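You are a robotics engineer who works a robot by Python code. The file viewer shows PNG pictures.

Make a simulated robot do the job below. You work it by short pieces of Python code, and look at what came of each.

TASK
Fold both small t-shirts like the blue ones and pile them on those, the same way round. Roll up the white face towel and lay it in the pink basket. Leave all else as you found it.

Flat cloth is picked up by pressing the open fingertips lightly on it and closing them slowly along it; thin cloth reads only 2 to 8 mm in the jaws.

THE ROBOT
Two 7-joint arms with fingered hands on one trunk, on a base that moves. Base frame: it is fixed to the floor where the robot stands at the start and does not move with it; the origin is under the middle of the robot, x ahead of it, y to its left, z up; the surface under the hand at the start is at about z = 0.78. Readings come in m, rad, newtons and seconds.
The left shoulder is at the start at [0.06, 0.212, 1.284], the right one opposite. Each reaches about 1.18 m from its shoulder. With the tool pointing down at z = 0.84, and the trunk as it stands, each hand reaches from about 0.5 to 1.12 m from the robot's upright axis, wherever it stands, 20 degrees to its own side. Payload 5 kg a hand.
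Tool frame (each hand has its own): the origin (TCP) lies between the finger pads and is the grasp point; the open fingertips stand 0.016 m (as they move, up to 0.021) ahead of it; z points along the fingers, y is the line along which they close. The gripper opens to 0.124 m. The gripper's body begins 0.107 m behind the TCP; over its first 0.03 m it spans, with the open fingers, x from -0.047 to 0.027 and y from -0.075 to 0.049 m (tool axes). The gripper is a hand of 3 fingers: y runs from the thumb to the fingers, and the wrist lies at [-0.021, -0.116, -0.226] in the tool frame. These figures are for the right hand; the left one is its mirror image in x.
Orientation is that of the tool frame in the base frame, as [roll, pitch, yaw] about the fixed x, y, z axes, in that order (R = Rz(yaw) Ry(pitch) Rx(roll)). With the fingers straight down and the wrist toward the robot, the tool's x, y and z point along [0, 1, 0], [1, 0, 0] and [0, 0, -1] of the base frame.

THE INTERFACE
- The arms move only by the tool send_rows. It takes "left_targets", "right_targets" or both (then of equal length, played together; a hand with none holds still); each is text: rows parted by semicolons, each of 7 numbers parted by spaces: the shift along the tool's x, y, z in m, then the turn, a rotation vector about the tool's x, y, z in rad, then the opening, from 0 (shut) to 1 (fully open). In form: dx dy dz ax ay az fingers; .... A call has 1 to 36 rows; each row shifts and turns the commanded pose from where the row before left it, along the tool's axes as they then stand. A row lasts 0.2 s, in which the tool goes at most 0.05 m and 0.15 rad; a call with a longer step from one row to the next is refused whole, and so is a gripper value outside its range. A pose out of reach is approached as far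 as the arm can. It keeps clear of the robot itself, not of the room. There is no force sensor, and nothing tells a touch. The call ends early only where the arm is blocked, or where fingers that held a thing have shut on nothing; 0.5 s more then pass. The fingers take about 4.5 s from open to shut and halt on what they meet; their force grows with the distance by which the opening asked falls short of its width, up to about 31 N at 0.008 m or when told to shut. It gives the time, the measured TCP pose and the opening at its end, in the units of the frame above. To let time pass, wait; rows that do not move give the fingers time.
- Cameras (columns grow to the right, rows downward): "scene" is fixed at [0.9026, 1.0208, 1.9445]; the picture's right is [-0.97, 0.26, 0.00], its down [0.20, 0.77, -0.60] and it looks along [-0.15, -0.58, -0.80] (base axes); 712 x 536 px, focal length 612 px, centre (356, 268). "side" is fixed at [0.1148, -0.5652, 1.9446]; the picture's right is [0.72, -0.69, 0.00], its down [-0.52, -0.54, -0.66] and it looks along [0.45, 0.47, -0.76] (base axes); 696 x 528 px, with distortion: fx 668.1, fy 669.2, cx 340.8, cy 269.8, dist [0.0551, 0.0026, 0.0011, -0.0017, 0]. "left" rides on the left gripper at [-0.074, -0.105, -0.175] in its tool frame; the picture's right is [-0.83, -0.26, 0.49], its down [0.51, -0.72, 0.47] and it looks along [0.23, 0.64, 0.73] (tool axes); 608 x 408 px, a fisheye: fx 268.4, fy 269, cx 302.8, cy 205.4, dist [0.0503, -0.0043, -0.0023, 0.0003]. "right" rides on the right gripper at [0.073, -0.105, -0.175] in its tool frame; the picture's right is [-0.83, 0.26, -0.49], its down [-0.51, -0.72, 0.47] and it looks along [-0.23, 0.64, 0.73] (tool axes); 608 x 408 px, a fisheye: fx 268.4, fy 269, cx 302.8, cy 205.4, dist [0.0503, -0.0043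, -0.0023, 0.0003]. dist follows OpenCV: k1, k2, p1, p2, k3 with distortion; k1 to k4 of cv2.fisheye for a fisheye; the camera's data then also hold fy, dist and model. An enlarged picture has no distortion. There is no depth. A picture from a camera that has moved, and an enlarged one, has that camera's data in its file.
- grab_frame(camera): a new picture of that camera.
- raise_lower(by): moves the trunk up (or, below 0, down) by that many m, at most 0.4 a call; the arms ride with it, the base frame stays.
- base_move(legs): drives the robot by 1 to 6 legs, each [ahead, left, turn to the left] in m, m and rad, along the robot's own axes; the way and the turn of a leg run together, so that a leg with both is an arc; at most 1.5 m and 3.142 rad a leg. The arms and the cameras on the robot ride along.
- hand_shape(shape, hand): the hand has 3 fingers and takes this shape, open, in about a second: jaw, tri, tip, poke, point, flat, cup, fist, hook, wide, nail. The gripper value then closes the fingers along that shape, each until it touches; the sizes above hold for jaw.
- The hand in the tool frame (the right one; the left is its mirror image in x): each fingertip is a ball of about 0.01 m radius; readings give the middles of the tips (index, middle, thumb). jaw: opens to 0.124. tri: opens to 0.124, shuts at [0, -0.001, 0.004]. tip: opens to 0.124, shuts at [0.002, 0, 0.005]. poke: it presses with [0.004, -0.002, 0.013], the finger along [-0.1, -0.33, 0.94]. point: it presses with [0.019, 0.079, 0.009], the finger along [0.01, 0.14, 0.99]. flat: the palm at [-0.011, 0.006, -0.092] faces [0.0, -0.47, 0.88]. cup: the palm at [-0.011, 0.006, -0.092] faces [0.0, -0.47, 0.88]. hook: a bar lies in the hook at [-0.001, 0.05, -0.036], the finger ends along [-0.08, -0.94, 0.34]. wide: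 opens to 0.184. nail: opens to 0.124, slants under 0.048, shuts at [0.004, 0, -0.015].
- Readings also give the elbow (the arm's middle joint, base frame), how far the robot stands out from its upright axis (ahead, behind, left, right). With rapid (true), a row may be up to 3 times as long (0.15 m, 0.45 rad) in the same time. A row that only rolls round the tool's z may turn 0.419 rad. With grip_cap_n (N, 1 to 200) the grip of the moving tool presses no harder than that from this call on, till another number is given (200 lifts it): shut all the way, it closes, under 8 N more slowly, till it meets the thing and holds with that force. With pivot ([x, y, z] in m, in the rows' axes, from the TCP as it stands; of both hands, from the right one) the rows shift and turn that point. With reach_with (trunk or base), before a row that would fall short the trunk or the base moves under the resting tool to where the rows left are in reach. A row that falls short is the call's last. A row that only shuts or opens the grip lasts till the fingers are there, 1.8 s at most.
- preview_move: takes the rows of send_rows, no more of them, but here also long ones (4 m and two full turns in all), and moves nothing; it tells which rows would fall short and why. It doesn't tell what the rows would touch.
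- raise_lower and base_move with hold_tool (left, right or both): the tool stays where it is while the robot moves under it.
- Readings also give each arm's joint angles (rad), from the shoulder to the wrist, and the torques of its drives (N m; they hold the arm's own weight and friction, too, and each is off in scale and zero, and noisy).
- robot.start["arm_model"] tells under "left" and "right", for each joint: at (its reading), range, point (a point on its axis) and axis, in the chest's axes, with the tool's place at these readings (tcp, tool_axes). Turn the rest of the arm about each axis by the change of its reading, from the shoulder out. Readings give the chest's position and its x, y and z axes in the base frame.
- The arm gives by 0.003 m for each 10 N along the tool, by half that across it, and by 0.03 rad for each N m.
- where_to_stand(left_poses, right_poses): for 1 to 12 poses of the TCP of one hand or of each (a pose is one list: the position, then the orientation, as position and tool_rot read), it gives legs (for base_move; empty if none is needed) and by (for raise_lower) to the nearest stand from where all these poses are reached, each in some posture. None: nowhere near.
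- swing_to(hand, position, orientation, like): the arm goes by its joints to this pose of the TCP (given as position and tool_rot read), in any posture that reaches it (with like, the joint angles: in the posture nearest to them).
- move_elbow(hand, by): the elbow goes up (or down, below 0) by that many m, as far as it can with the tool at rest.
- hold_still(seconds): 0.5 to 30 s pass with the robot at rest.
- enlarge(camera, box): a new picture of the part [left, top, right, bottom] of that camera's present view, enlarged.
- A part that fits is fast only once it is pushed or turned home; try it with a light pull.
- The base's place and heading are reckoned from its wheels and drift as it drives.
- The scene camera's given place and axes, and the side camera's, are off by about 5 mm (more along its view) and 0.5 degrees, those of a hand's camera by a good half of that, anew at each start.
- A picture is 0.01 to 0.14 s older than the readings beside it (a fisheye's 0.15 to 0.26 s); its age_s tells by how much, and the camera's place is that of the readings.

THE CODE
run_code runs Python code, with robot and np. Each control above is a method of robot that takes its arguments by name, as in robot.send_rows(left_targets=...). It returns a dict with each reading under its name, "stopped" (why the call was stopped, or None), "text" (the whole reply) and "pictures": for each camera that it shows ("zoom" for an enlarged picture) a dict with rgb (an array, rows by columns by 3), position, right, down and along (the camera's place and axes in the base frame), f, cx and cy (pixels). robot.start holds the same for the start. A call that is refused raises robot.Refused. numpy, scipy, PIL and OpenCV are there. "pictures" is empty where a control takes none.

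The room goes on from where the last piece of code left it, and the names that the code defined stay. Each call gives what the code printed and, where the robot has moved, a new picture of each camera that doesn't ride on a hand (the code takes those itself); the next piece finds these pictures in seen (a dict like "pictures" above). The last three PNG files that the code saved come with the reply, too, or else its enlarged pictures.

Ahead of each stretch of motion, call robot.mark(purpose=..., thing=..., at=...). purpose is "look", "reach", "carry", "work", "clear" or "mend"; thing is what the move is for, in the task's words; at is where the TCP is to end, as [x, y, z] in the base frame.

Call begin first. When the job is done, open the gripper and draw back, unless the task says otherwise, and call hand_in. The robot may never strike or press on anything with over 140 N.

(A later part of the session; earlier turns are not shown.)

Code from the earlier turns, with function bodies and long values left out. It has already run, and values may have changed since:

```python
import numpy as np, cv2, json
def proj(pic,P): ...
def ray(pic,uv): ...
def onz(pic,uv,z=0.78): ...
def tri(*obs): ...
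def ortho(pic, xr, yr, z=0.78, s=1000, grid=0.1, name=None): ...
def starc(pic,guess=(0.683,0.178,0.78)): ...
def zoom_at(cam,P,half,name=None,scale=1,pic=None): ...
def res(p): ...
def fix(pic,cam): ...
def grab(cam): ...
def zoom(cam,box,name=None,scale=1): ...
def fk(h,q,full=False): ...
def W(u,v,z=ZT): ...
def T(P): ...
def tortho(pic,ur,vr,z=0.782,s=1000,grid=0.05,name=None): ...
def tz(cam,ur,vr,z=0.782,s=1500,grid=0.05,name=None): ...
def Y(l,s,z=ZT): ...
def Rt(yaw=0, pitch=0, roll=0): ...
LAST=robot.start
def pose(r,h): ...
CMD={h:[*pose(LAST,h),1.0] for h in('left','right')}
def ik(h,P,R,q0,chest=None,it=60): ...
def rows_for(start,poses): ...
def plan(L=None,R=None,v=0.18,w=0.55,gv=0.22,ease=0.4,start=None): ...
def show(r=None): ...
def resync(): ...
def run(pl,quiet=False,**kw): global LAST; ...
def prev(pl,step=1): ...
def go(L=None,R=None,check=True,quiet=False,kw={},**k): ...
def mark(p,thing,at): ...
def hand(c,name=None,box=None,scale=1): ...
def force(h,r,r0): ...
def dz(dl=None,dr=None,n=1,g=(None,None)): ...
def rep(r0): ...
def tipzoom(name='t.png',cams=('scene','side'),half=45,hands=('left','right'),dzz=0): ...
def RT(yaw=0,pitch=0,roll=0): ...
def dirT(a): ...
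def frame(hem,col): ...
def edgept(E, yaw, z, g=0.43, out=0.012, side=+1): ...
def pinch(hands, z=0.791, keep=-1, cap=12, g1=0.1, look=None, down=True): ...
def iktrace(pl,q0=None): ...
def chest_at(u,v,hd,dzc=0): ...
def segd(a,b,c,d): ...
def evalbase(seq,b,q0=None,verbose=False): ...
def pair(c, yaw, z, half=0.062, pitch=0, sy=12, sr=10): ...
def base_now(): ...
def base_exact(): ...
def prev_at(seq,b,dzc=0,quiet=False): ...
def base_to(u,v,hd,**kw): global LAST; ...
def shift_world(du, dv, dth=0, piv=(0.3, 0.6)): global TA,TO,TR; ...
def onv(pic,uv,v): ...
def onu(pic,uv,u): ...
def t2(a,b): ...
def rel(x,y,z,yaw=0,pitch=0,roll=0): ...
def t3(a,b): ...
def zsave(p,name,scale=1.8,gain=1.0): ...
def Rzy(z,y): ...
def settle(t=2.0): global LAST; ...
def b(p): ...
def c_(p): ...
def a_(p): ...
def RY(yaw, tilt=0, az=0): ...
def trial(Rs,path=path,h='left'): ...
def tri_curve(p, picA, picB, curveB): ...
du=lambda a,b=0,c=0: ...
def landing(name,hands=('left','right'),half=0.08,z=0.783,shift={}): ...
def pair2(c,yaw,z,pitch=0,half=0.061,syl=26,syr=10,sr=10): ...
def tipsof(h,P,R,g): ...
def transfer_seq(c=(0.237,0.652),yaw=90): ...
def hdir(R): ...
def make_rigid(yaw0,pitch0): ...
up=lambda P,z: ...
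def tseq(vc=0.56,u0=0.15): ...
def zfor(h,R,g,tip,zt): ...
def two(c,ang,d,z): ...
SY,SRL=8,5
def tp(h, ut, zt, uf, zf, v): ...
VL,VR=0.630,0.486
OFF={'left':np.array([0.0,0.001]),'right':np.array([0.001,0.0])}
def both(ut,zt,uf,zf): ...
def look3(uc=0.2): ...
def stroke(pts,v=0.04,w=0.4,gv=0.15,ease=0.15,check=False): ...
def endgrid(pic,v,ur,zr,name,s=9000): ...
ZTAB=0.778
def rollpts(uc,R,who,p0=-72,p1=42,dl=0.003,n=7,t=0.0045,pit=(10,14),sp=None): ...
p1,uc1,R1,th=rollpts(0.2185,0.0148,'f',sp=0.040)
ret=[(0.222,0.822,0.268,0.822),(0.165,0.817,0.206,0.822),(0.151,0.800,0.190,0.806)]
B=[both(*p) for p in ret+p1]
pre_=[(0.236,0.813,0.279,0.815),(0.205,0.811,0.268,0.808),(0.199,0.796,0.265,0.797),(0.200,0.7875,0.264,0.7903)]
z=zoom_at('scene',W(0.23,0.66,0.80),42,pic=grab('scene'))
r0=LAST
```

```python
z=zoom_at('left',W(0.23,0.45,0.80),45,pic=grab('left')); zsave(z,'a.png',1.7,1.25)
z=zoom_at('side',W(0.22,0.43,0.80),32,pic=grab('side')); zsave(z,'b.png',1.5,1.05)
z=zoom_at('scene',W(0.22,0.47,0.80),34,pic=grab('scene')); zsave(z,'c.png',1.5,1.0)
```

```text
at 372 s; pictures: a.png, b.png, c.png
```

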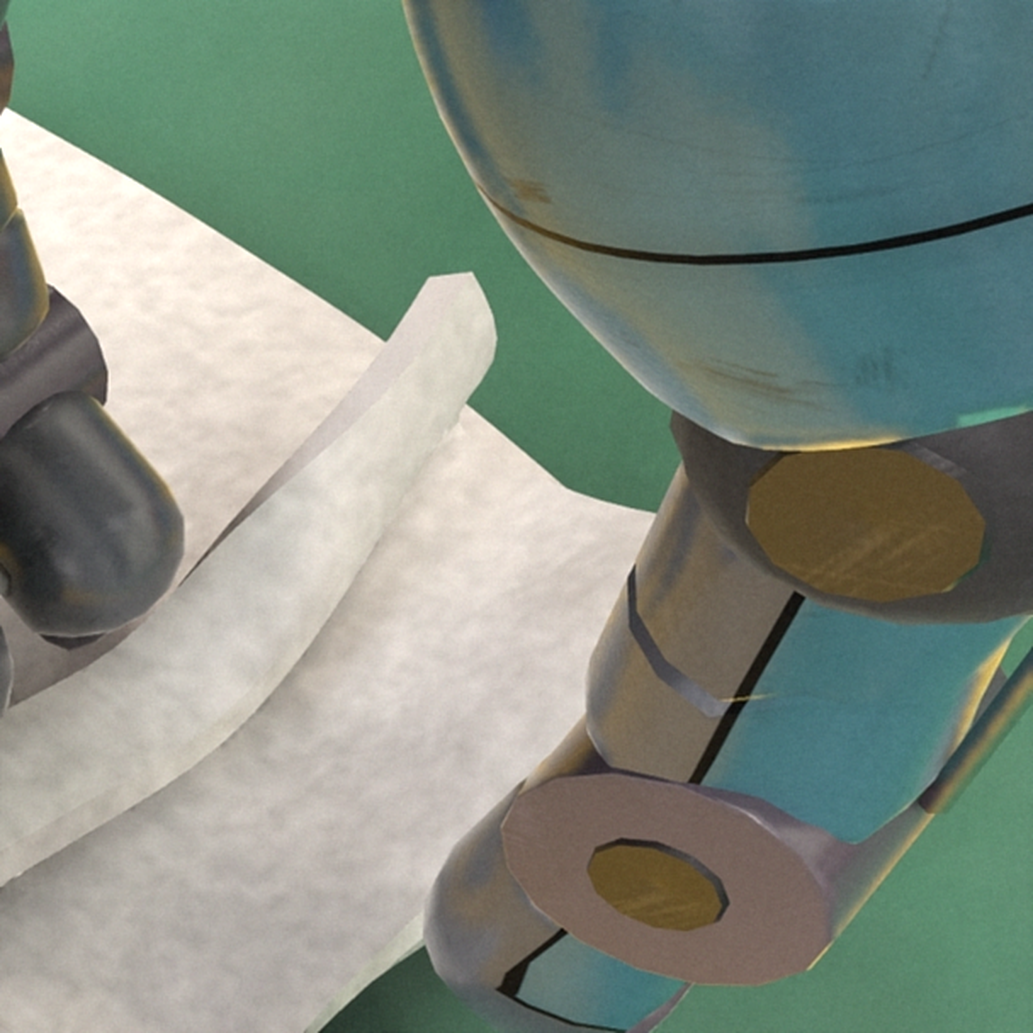

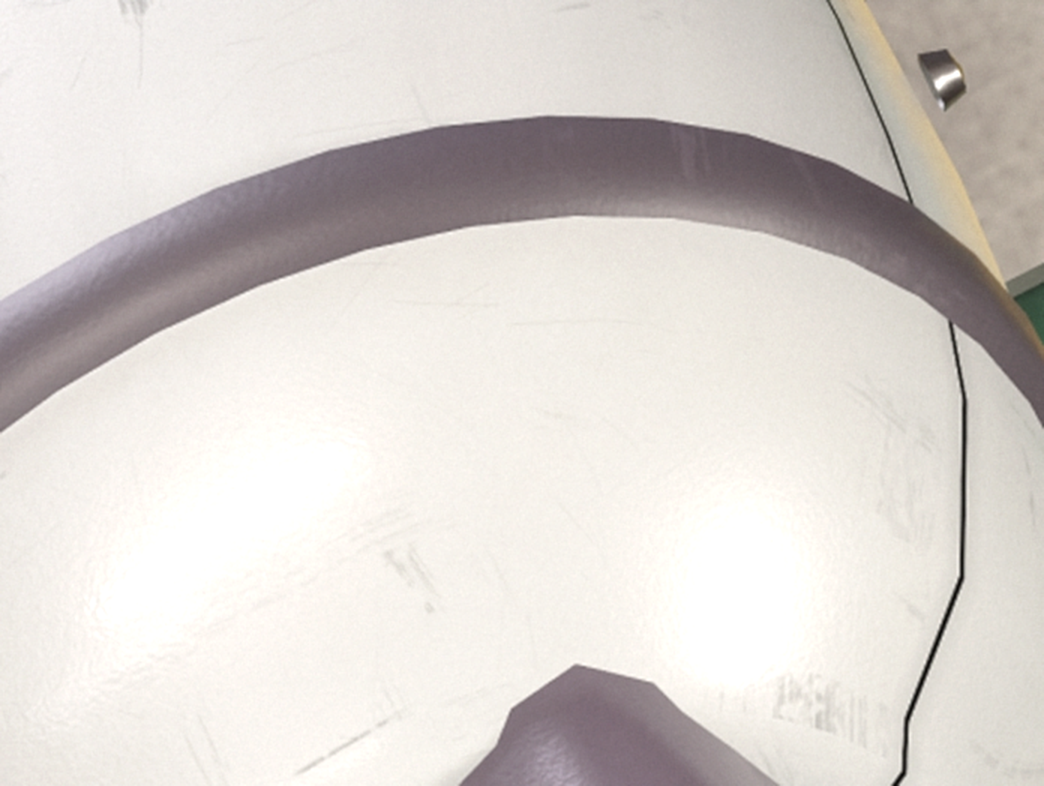

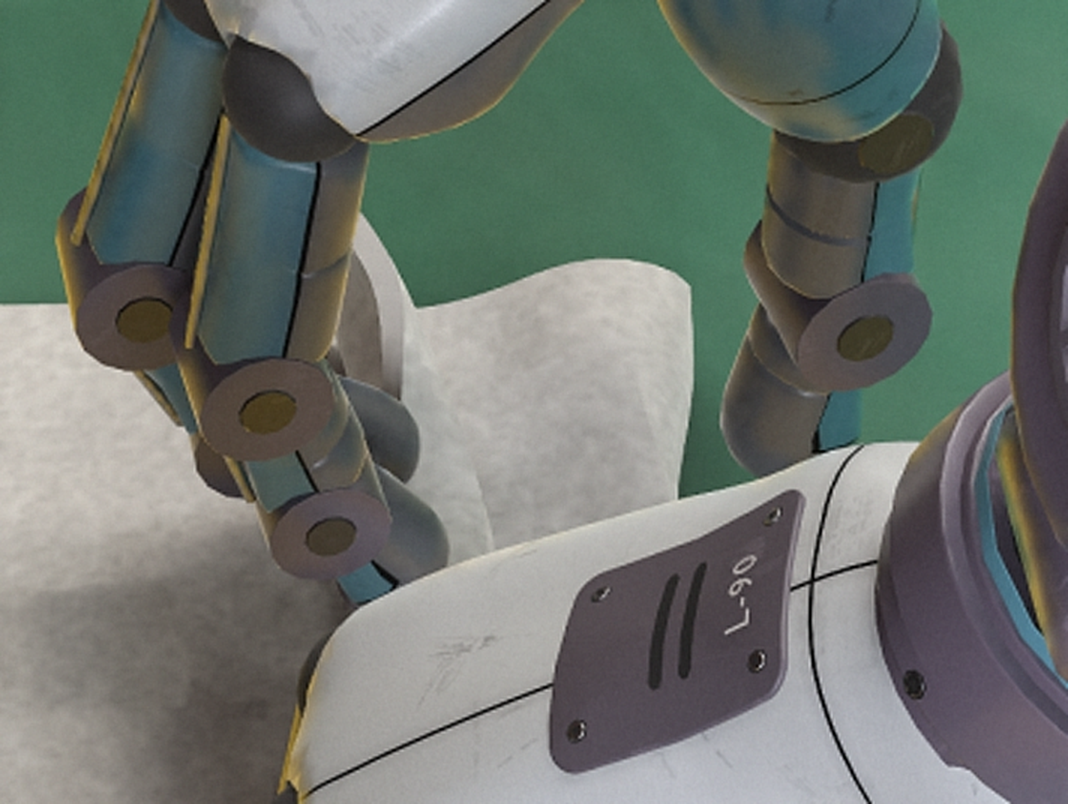

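```python
import inspect
look3(0.21)
```

```text
at 372 s; pictures: a.png, b.png
```

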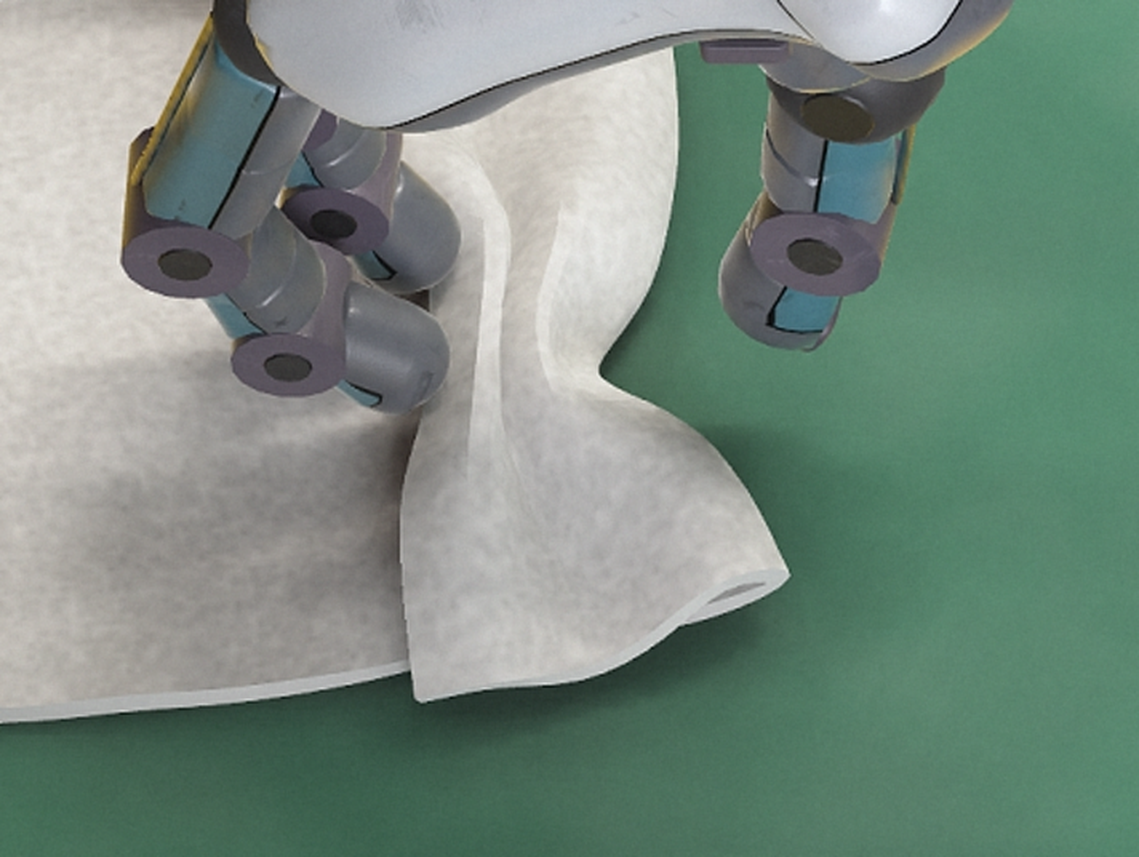

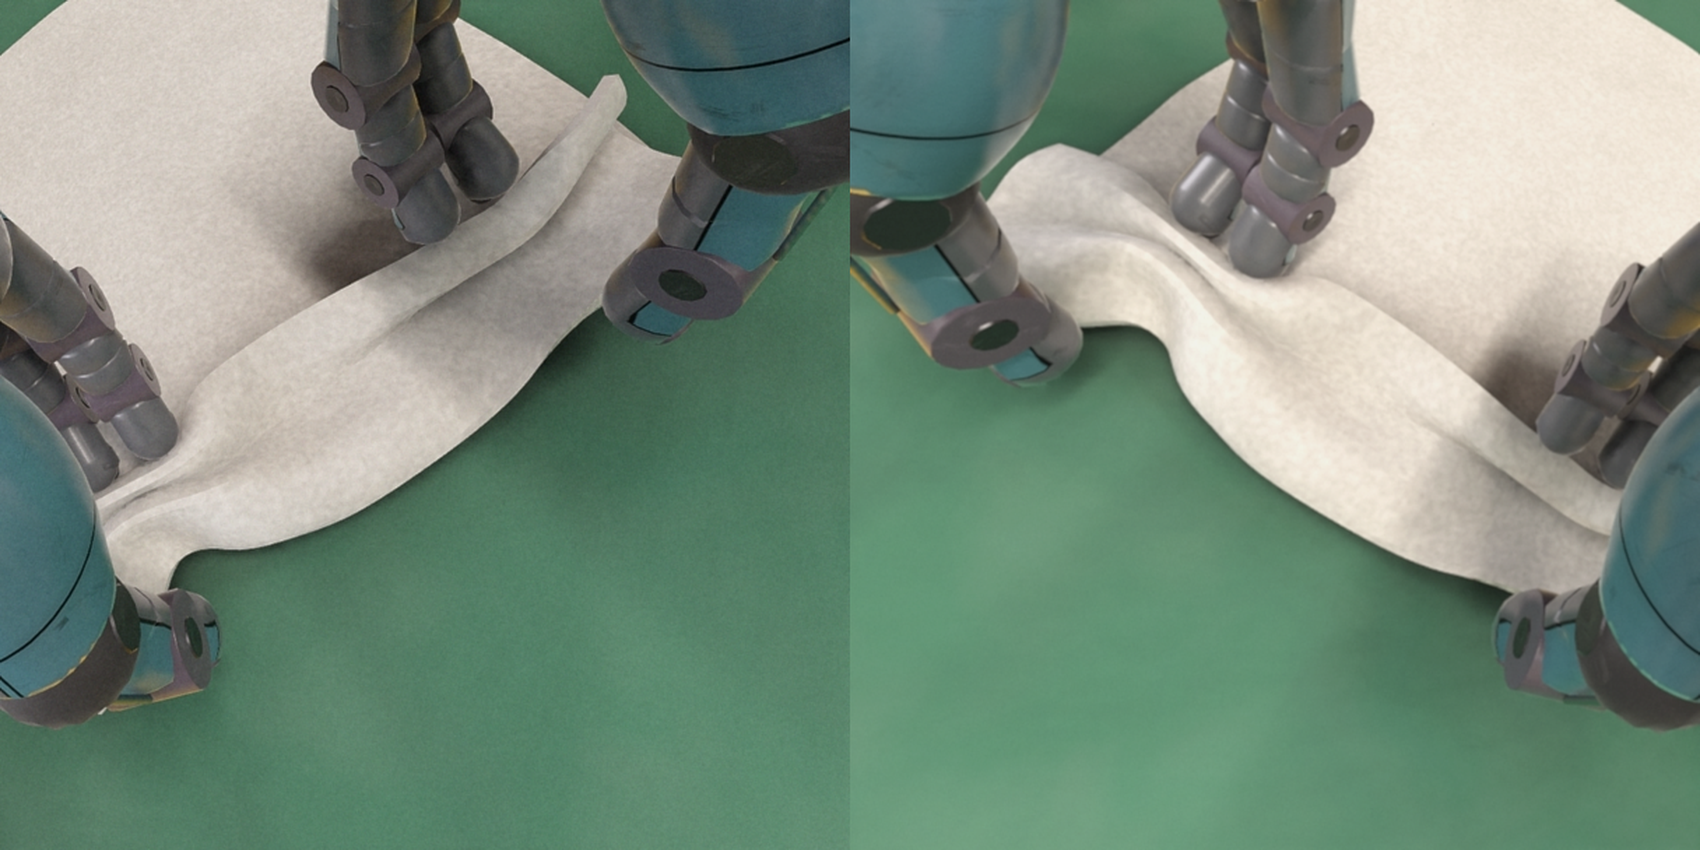

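```python
print(OFF,VL,VR,SY,SRL)
for h in('left','right'):
    P,R=pose(LAST,h);print(h,np.round([T(P+R@np.array(t)) for t in LAST[h+'_fingertips']],4))
pl_=zoom_at('left',W(0.215,0.50,0.795),75,pic=grab('left')); zsave(pl_,'a.png',1.6,1.2)
pr_=zoom_at('right',W(0.215,0.63,0.795),75,pic=grab('right')); zsave(pr_,'b.png',1.6,0.95)
ps_=zoom_at('side',W(0.22,0.56,0.79),90,pic=grab('side')); zsave(ps_,'c.png',1.6,1.0)
```

```text
{'left': array([0.   , 0.001]), 'right': array([0.001, 0.   ])} 0.63 0.486 8 5
left [[0.2426 0.6158 0.8098]
 [0.2464 0.6413 0.8072]
 [0.1804 0.6358 0.8184]]
right [[0.2439 0.4981 0.8102]
 [0.2484 0.4743 0.8084]
 [0.1803 0.4798 0.8187]]
at 372 s; pictures: a.png, b.png, c.png
```

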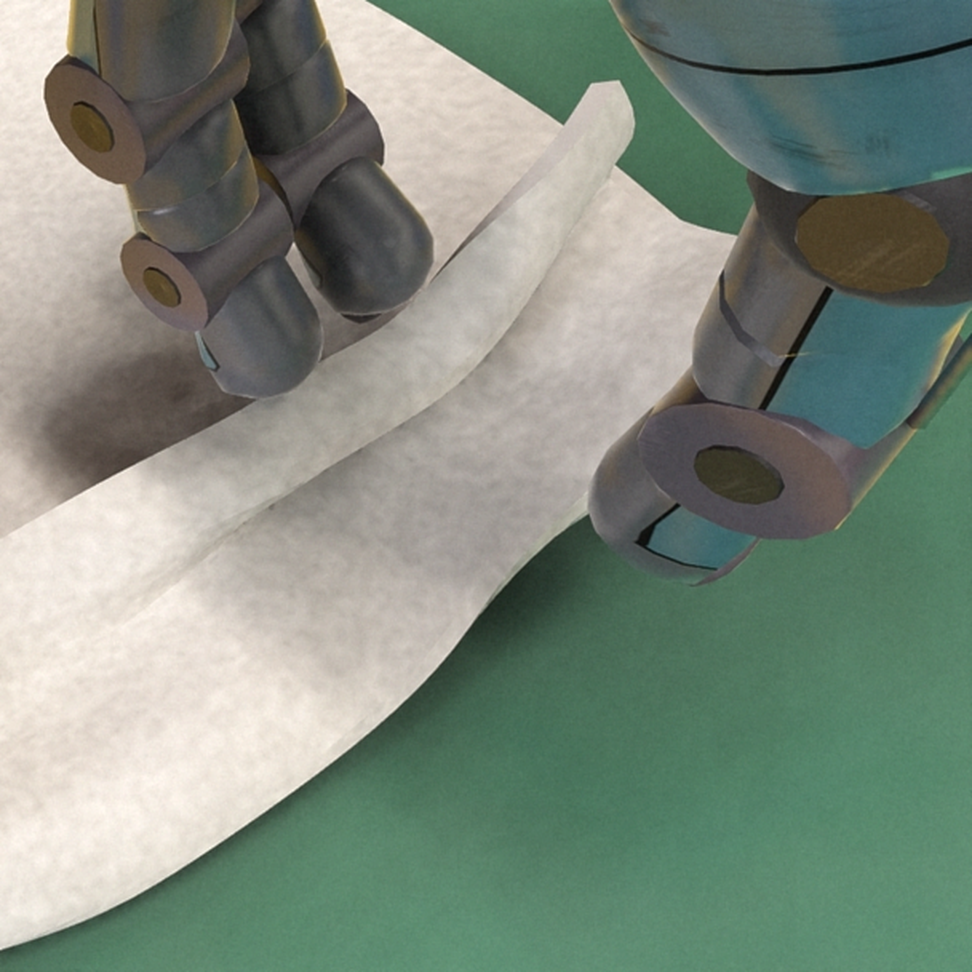

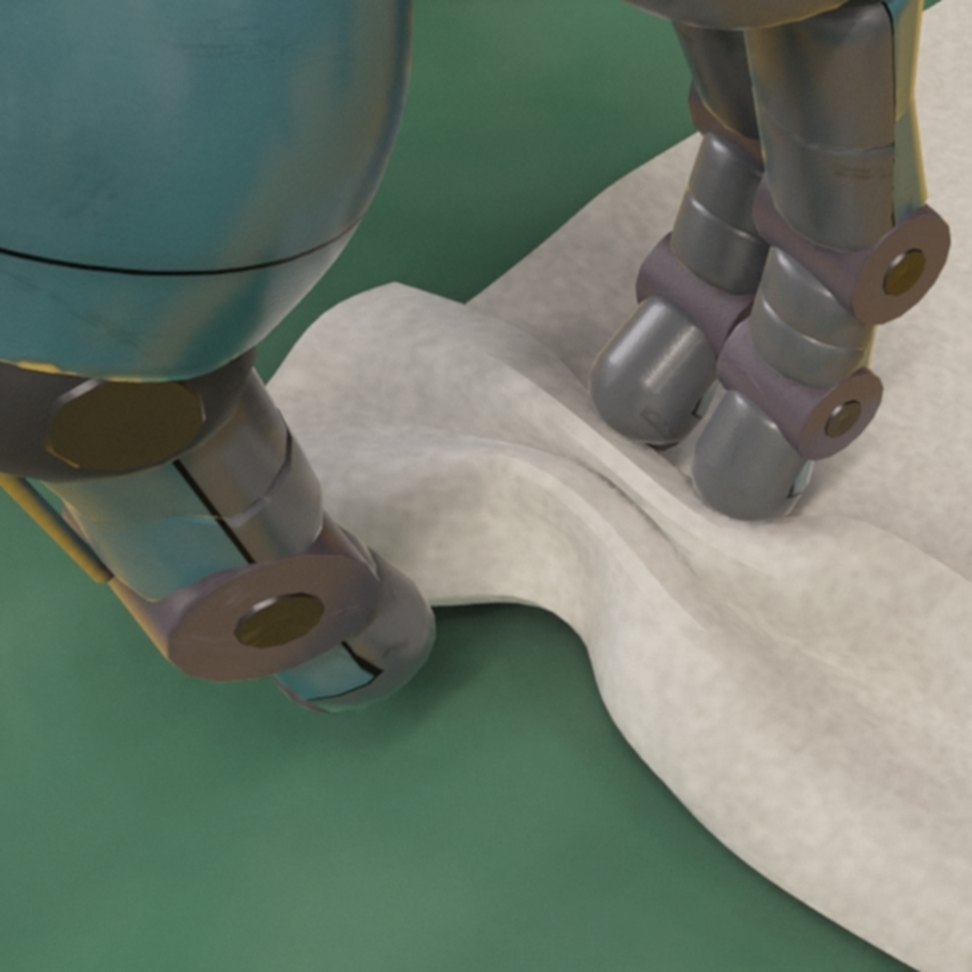

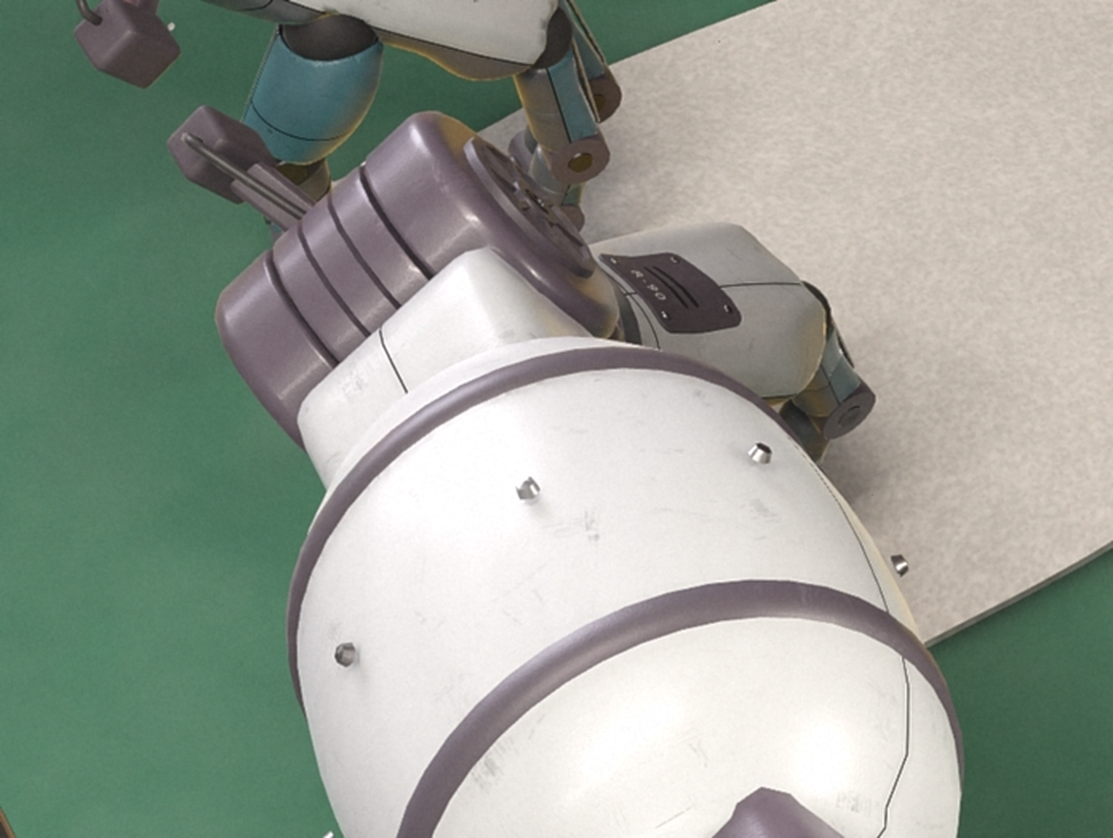

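```python
mark('work','white face towel',W(0.235,0.558,0.803))
stroke([(0.174,0.803,0.250,0.800),(0.176,0.7880,0.249,0.7920),(0.190,0.7878,0.247,0.7918),(0.201,0.7925,0.247,0.7918),(0.210,0.801,0.248,0.7922),(0.219,0.810,0.251,0.7940)],v=0.035)
look3(0.23)
```

```text
at 377 s; pictures: scene, side, a.png, b.png
```

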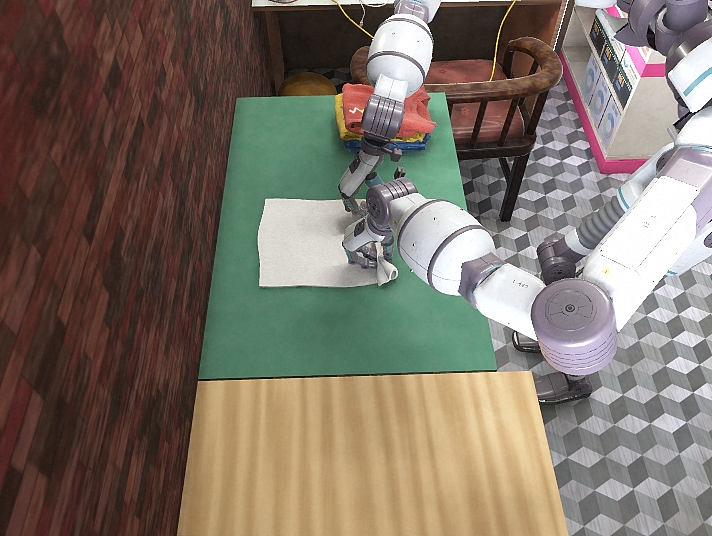

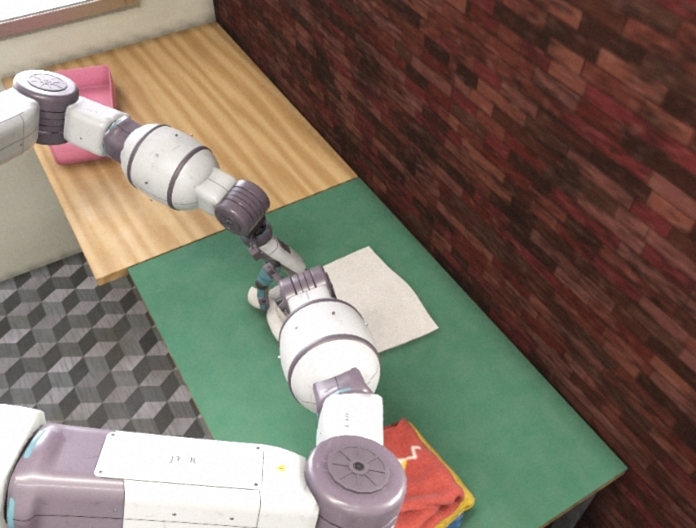

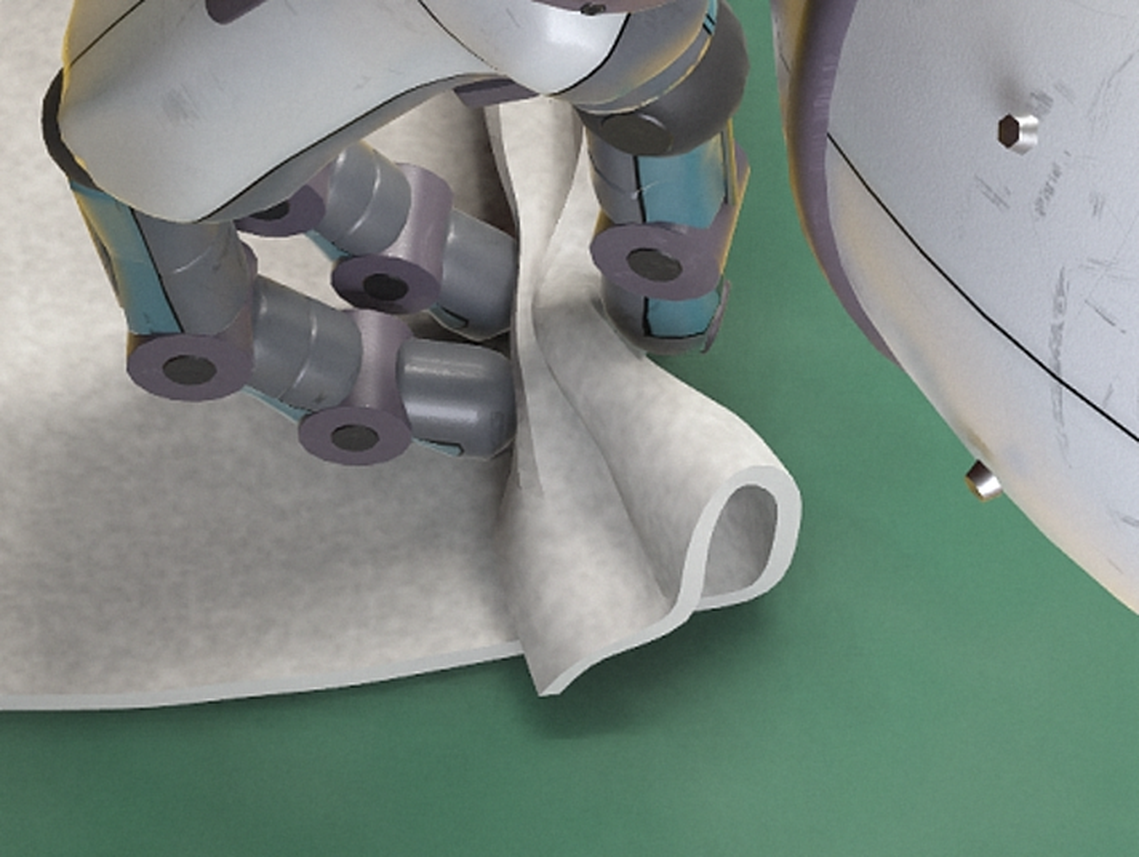

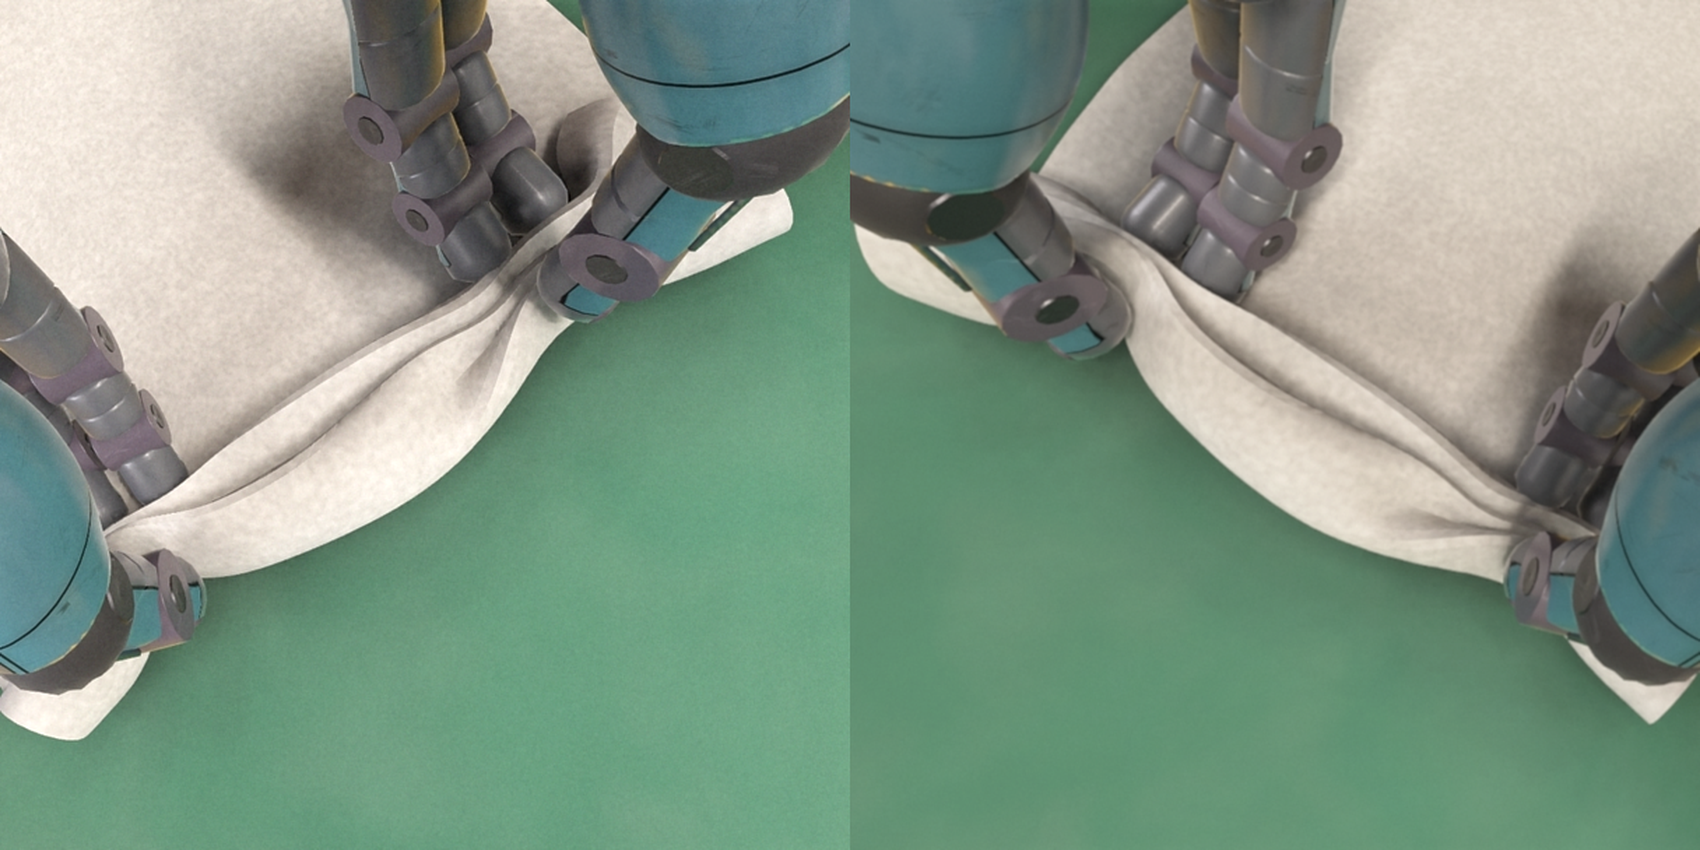

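```python
mark('work','white face towel',W(0.27,0.558,0.815))
stroke([(0.2225,0.808,0.2470,0.7955),(0.2245,0.8075,0.2455,0.7965),(0.232,0.820,0.253,0.809),(0.246,0.827,0.267,0.8155),(0.260,0.824,0.281,0.812)],v=0.04,gv=0.06)
print(LAST['left_opening'] if 'left_opening' in LAST else [k for k in LAST if 'open' in k or 'grip' in k])
rep(LAST)
look3(0.25)
```

```text
['left_grip_width', 'right_grip_width']
left cmd 0.8235 z 0.8224 tips [0.8147 0.8117 0.825 ] w 0.0073 F [0. 0. 0.] [0. 0. 0. 0. 0. 0. 0.]
right cmd 0.8225 z 0.8231 tips [0.8159 0.8117 0.8259] w 0.0076 F [0. 0. 0.] [0. 0. 0. 0. 0. 0. 0.]
at 381 s; pictures: scene, side, a.png, b.png
```

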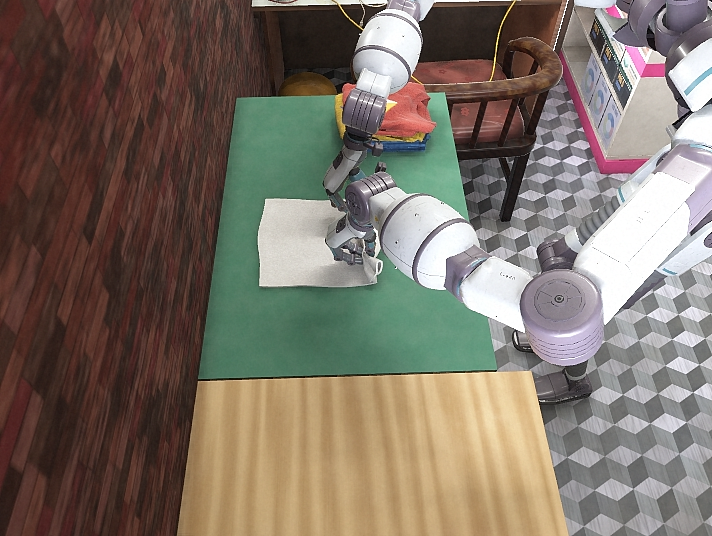

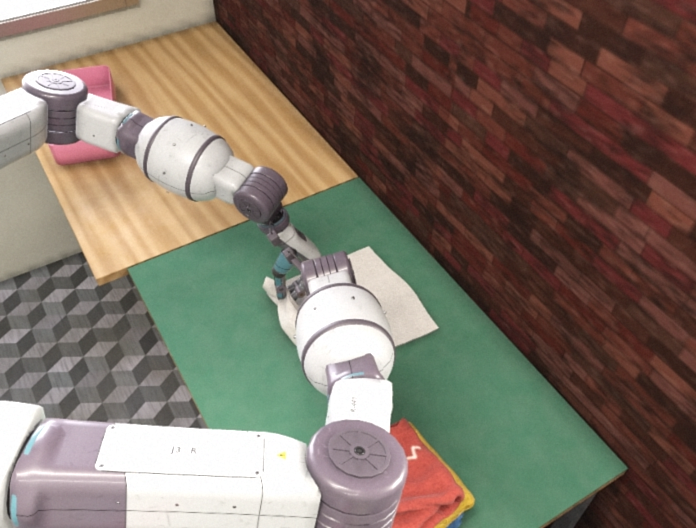

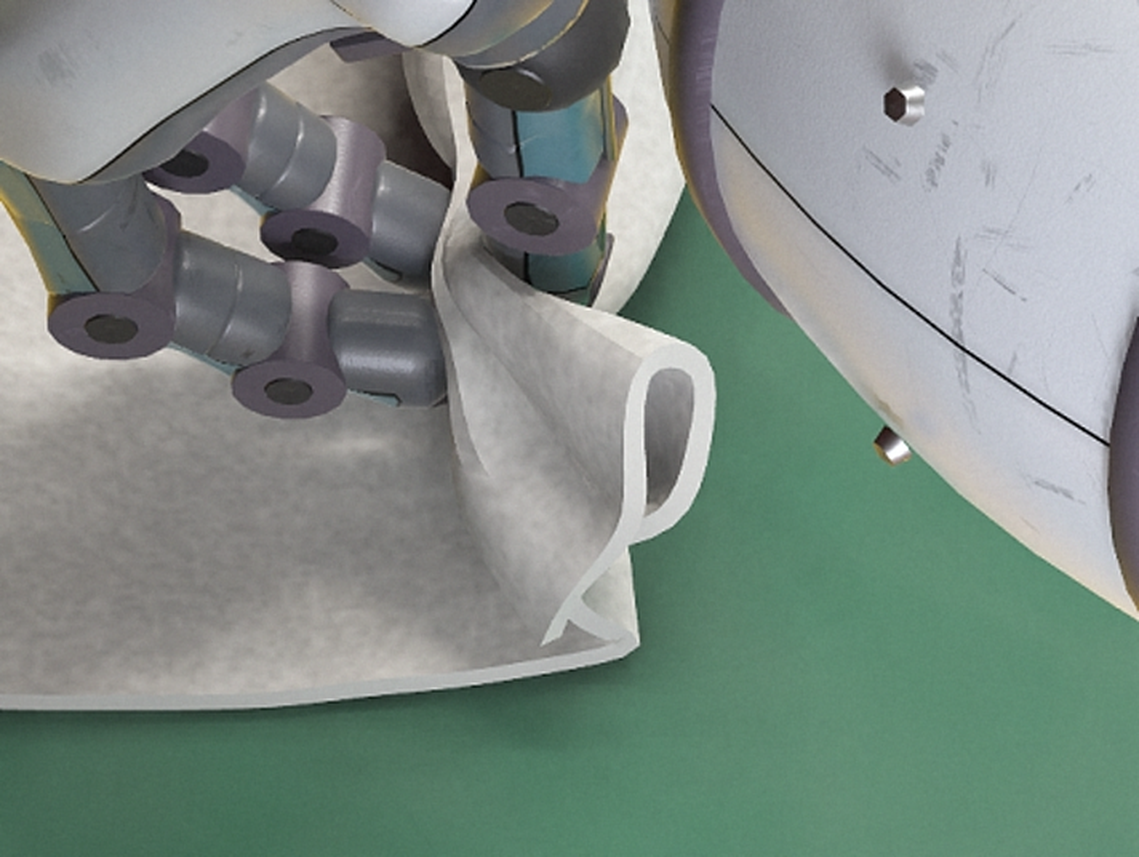

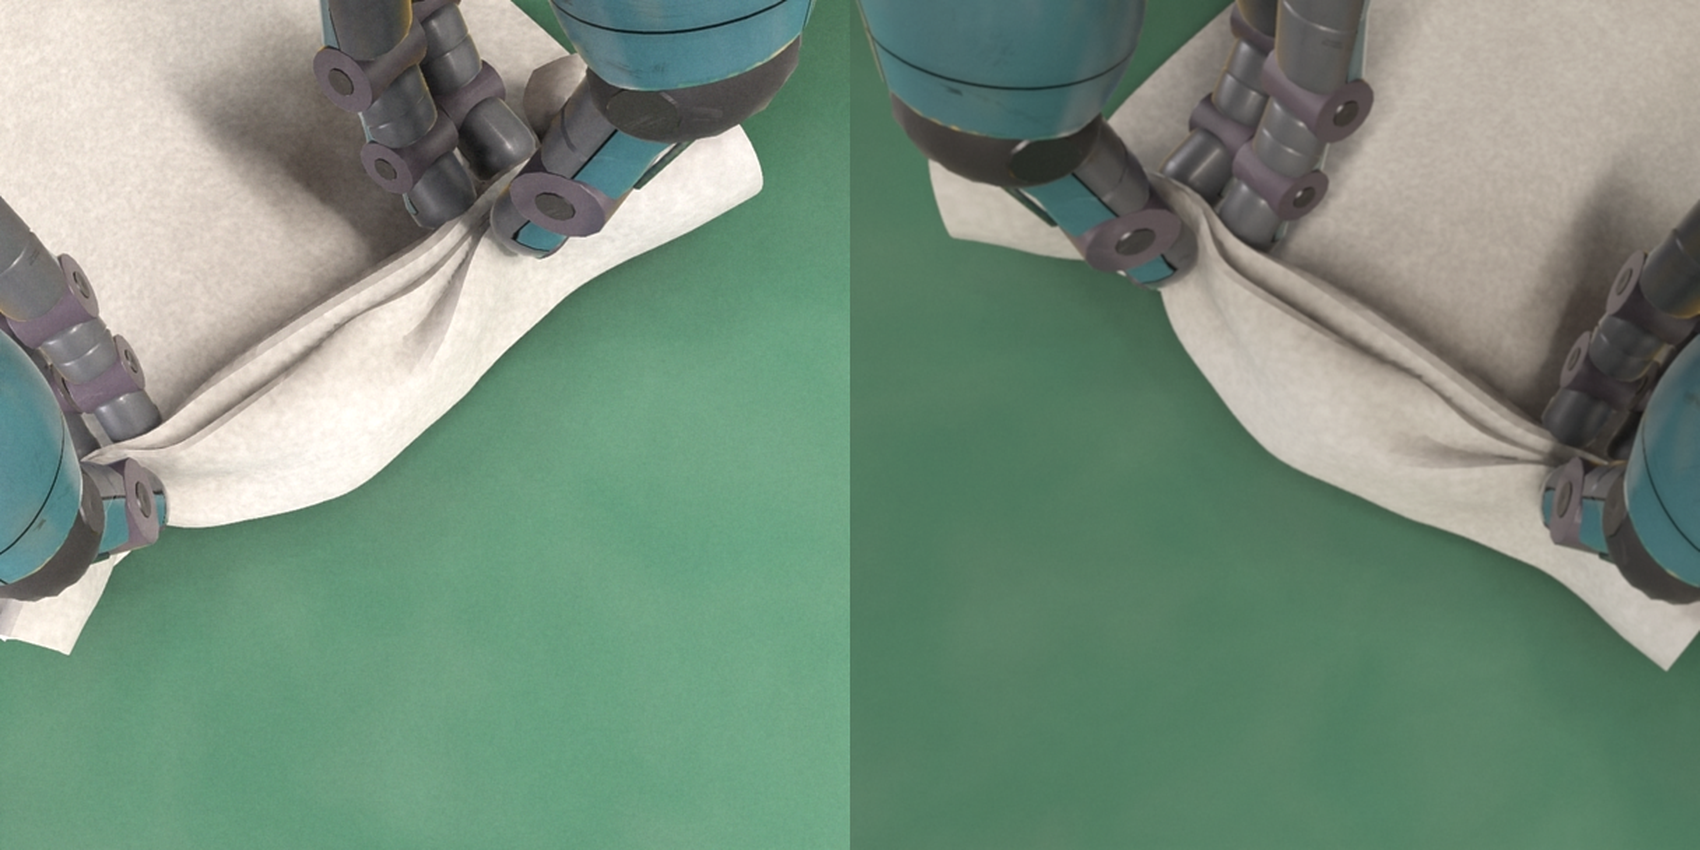

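```python
pl_=zoom_at('left',W(0.245,0.45,0.805),60,pic=grab('left')); zsave(pl_,'a.png',1.6,1.2)
ps_=zoom_at('side',W(0.24,0.62,0.80),60,pic=grab('side')); zsave(ps_,'b.png',1.6,1.0)
z=zoom_at('scene',W(0.25,0.66,0.80),42,pic=grab('scene')); endgrid(z,0.70,(0.18,0.30),(0.77,0.86),'c.png')
```

```text
at 381 s; pictures: a.png, b.png, c.png
```

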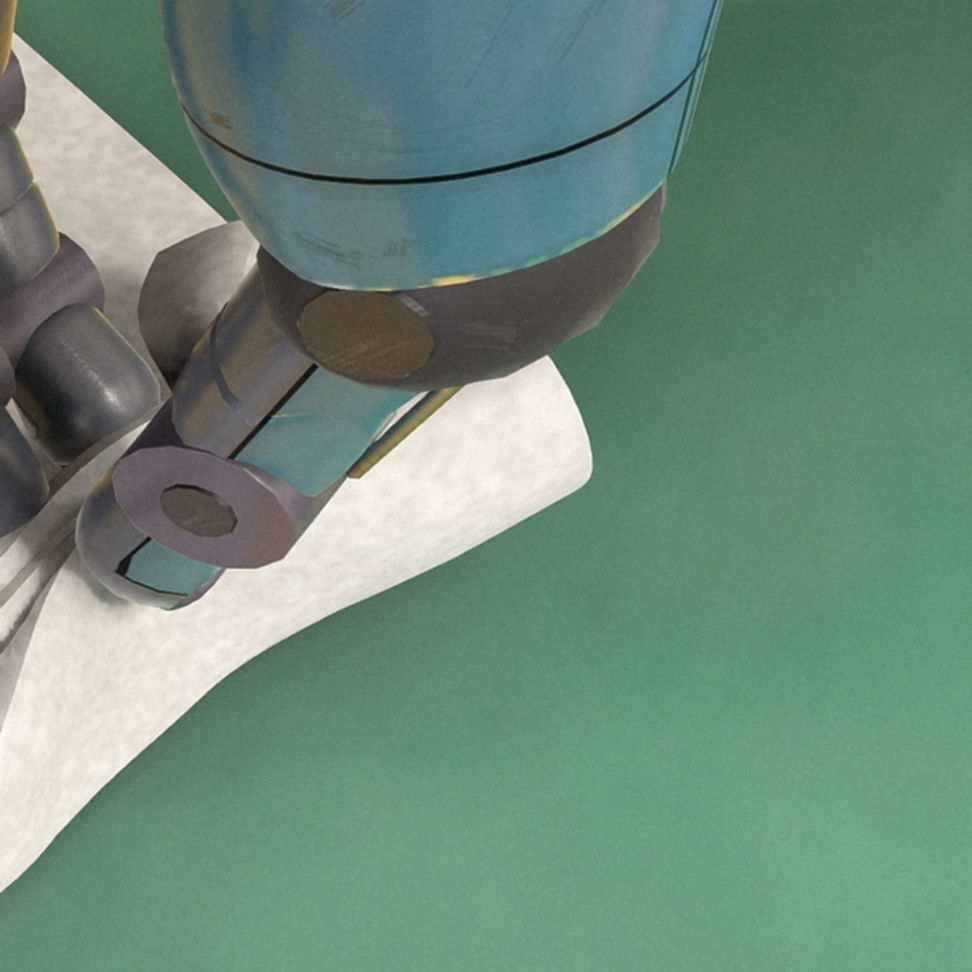

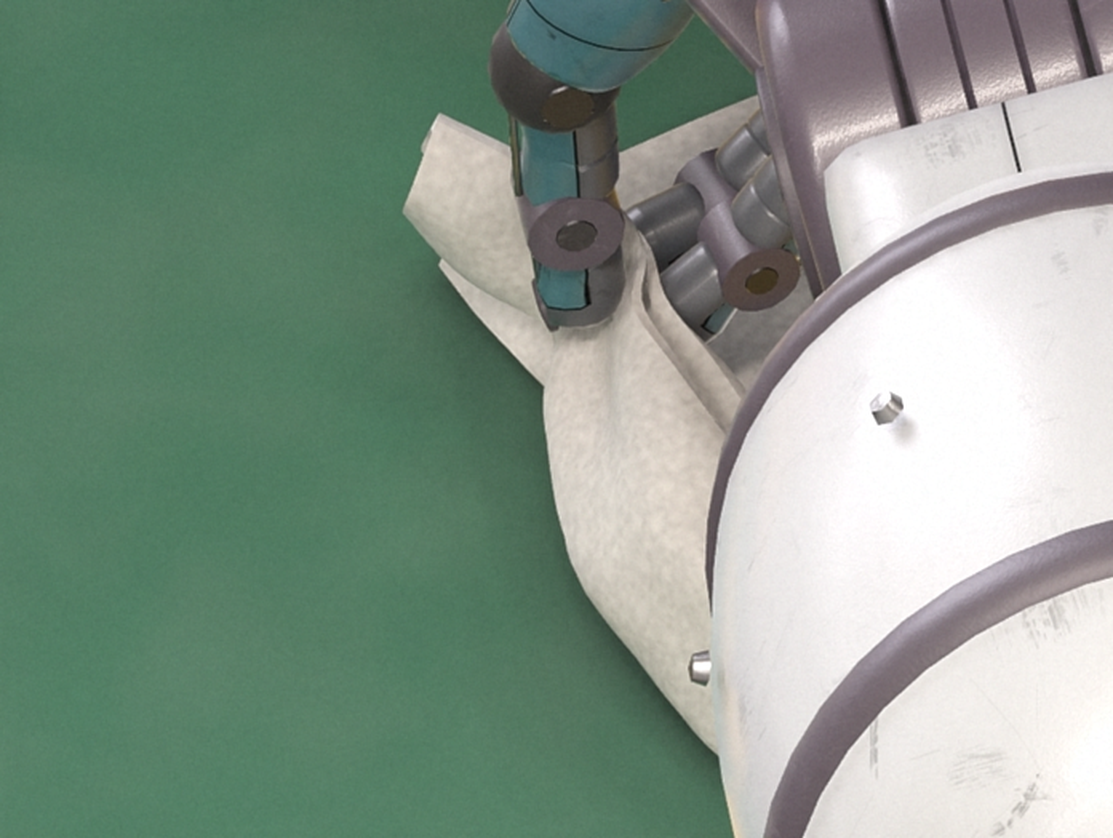

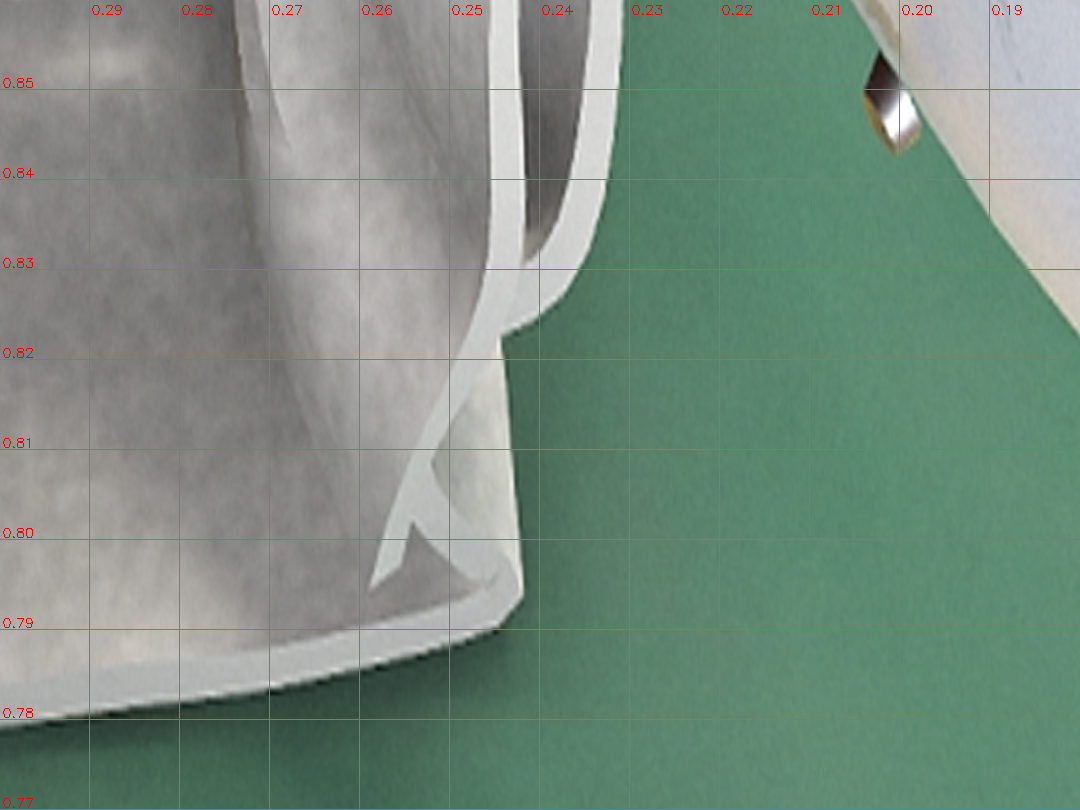

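```python
def bothx(ut,zt,uf,zf,sy=None,vl=None,vr=None,srl=None):
    global SY,VL,VR,SRL
    o=(SY,VL,VR,SRL)
    SY=o[0] if sy is None else sy;VL=vl or o[1];VR=vr or o[2];SRL=o[3] if srl is None else srl
    try: return both(ut,zt,uf,zf)
    finally: SY,VL,VR,SRL=o
def strokex(pts,v=0.04,w=0.4,gv=0.15,ease=0.15,check=False):
    B=[bothx(*p) for p in pts]
    return go([x[0] for x in B],[x[1] for x in B],v=v,w=w,gv=gv,ease=ease,check=check,quiet=True)
pts=[(0.270,0.818,0.2895,0.806,20,0.632,0.484,8),(0.276,0.811,0.305,0.801,20,0.634,0.482,8),(0.279,0.8045,0.316,0.800,16,0.636,0.480,7)]
B=[bothx(*p) for p in pts]
print([round(b[0][2],3) for b in B],CMD['left'][2])
for b in B: print(np.round(tipsof('left',*b[0]),4).tolist())
mark('work','white face towel',W(0.297,0.558,0.805))
strokex(pts,v=0.035,w=0.35,gv=0.1,check=True)
look3(0.26)
```

```text
[0.01, 0.08, 0.135] 0.02005782722012888
[[0.2864, 0.6196, 0.8117], [0.2926, 0.642, 0.8054], [0.27, 0.6353, 0.819]]
[[0.3014, 0.6201, 0.8058], [0.3086, 0.6425, 0.8007], [0.276, 0.6388, 0.812]]
[[0.3128, 0.6221, 0.8034], [0.3192, 0.645, 0.8002], [0.279, 0.6408, 0.8055]]
11 rows; every row is in reach
at 383 s; pictures: scene, side, a.png, b.png
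```

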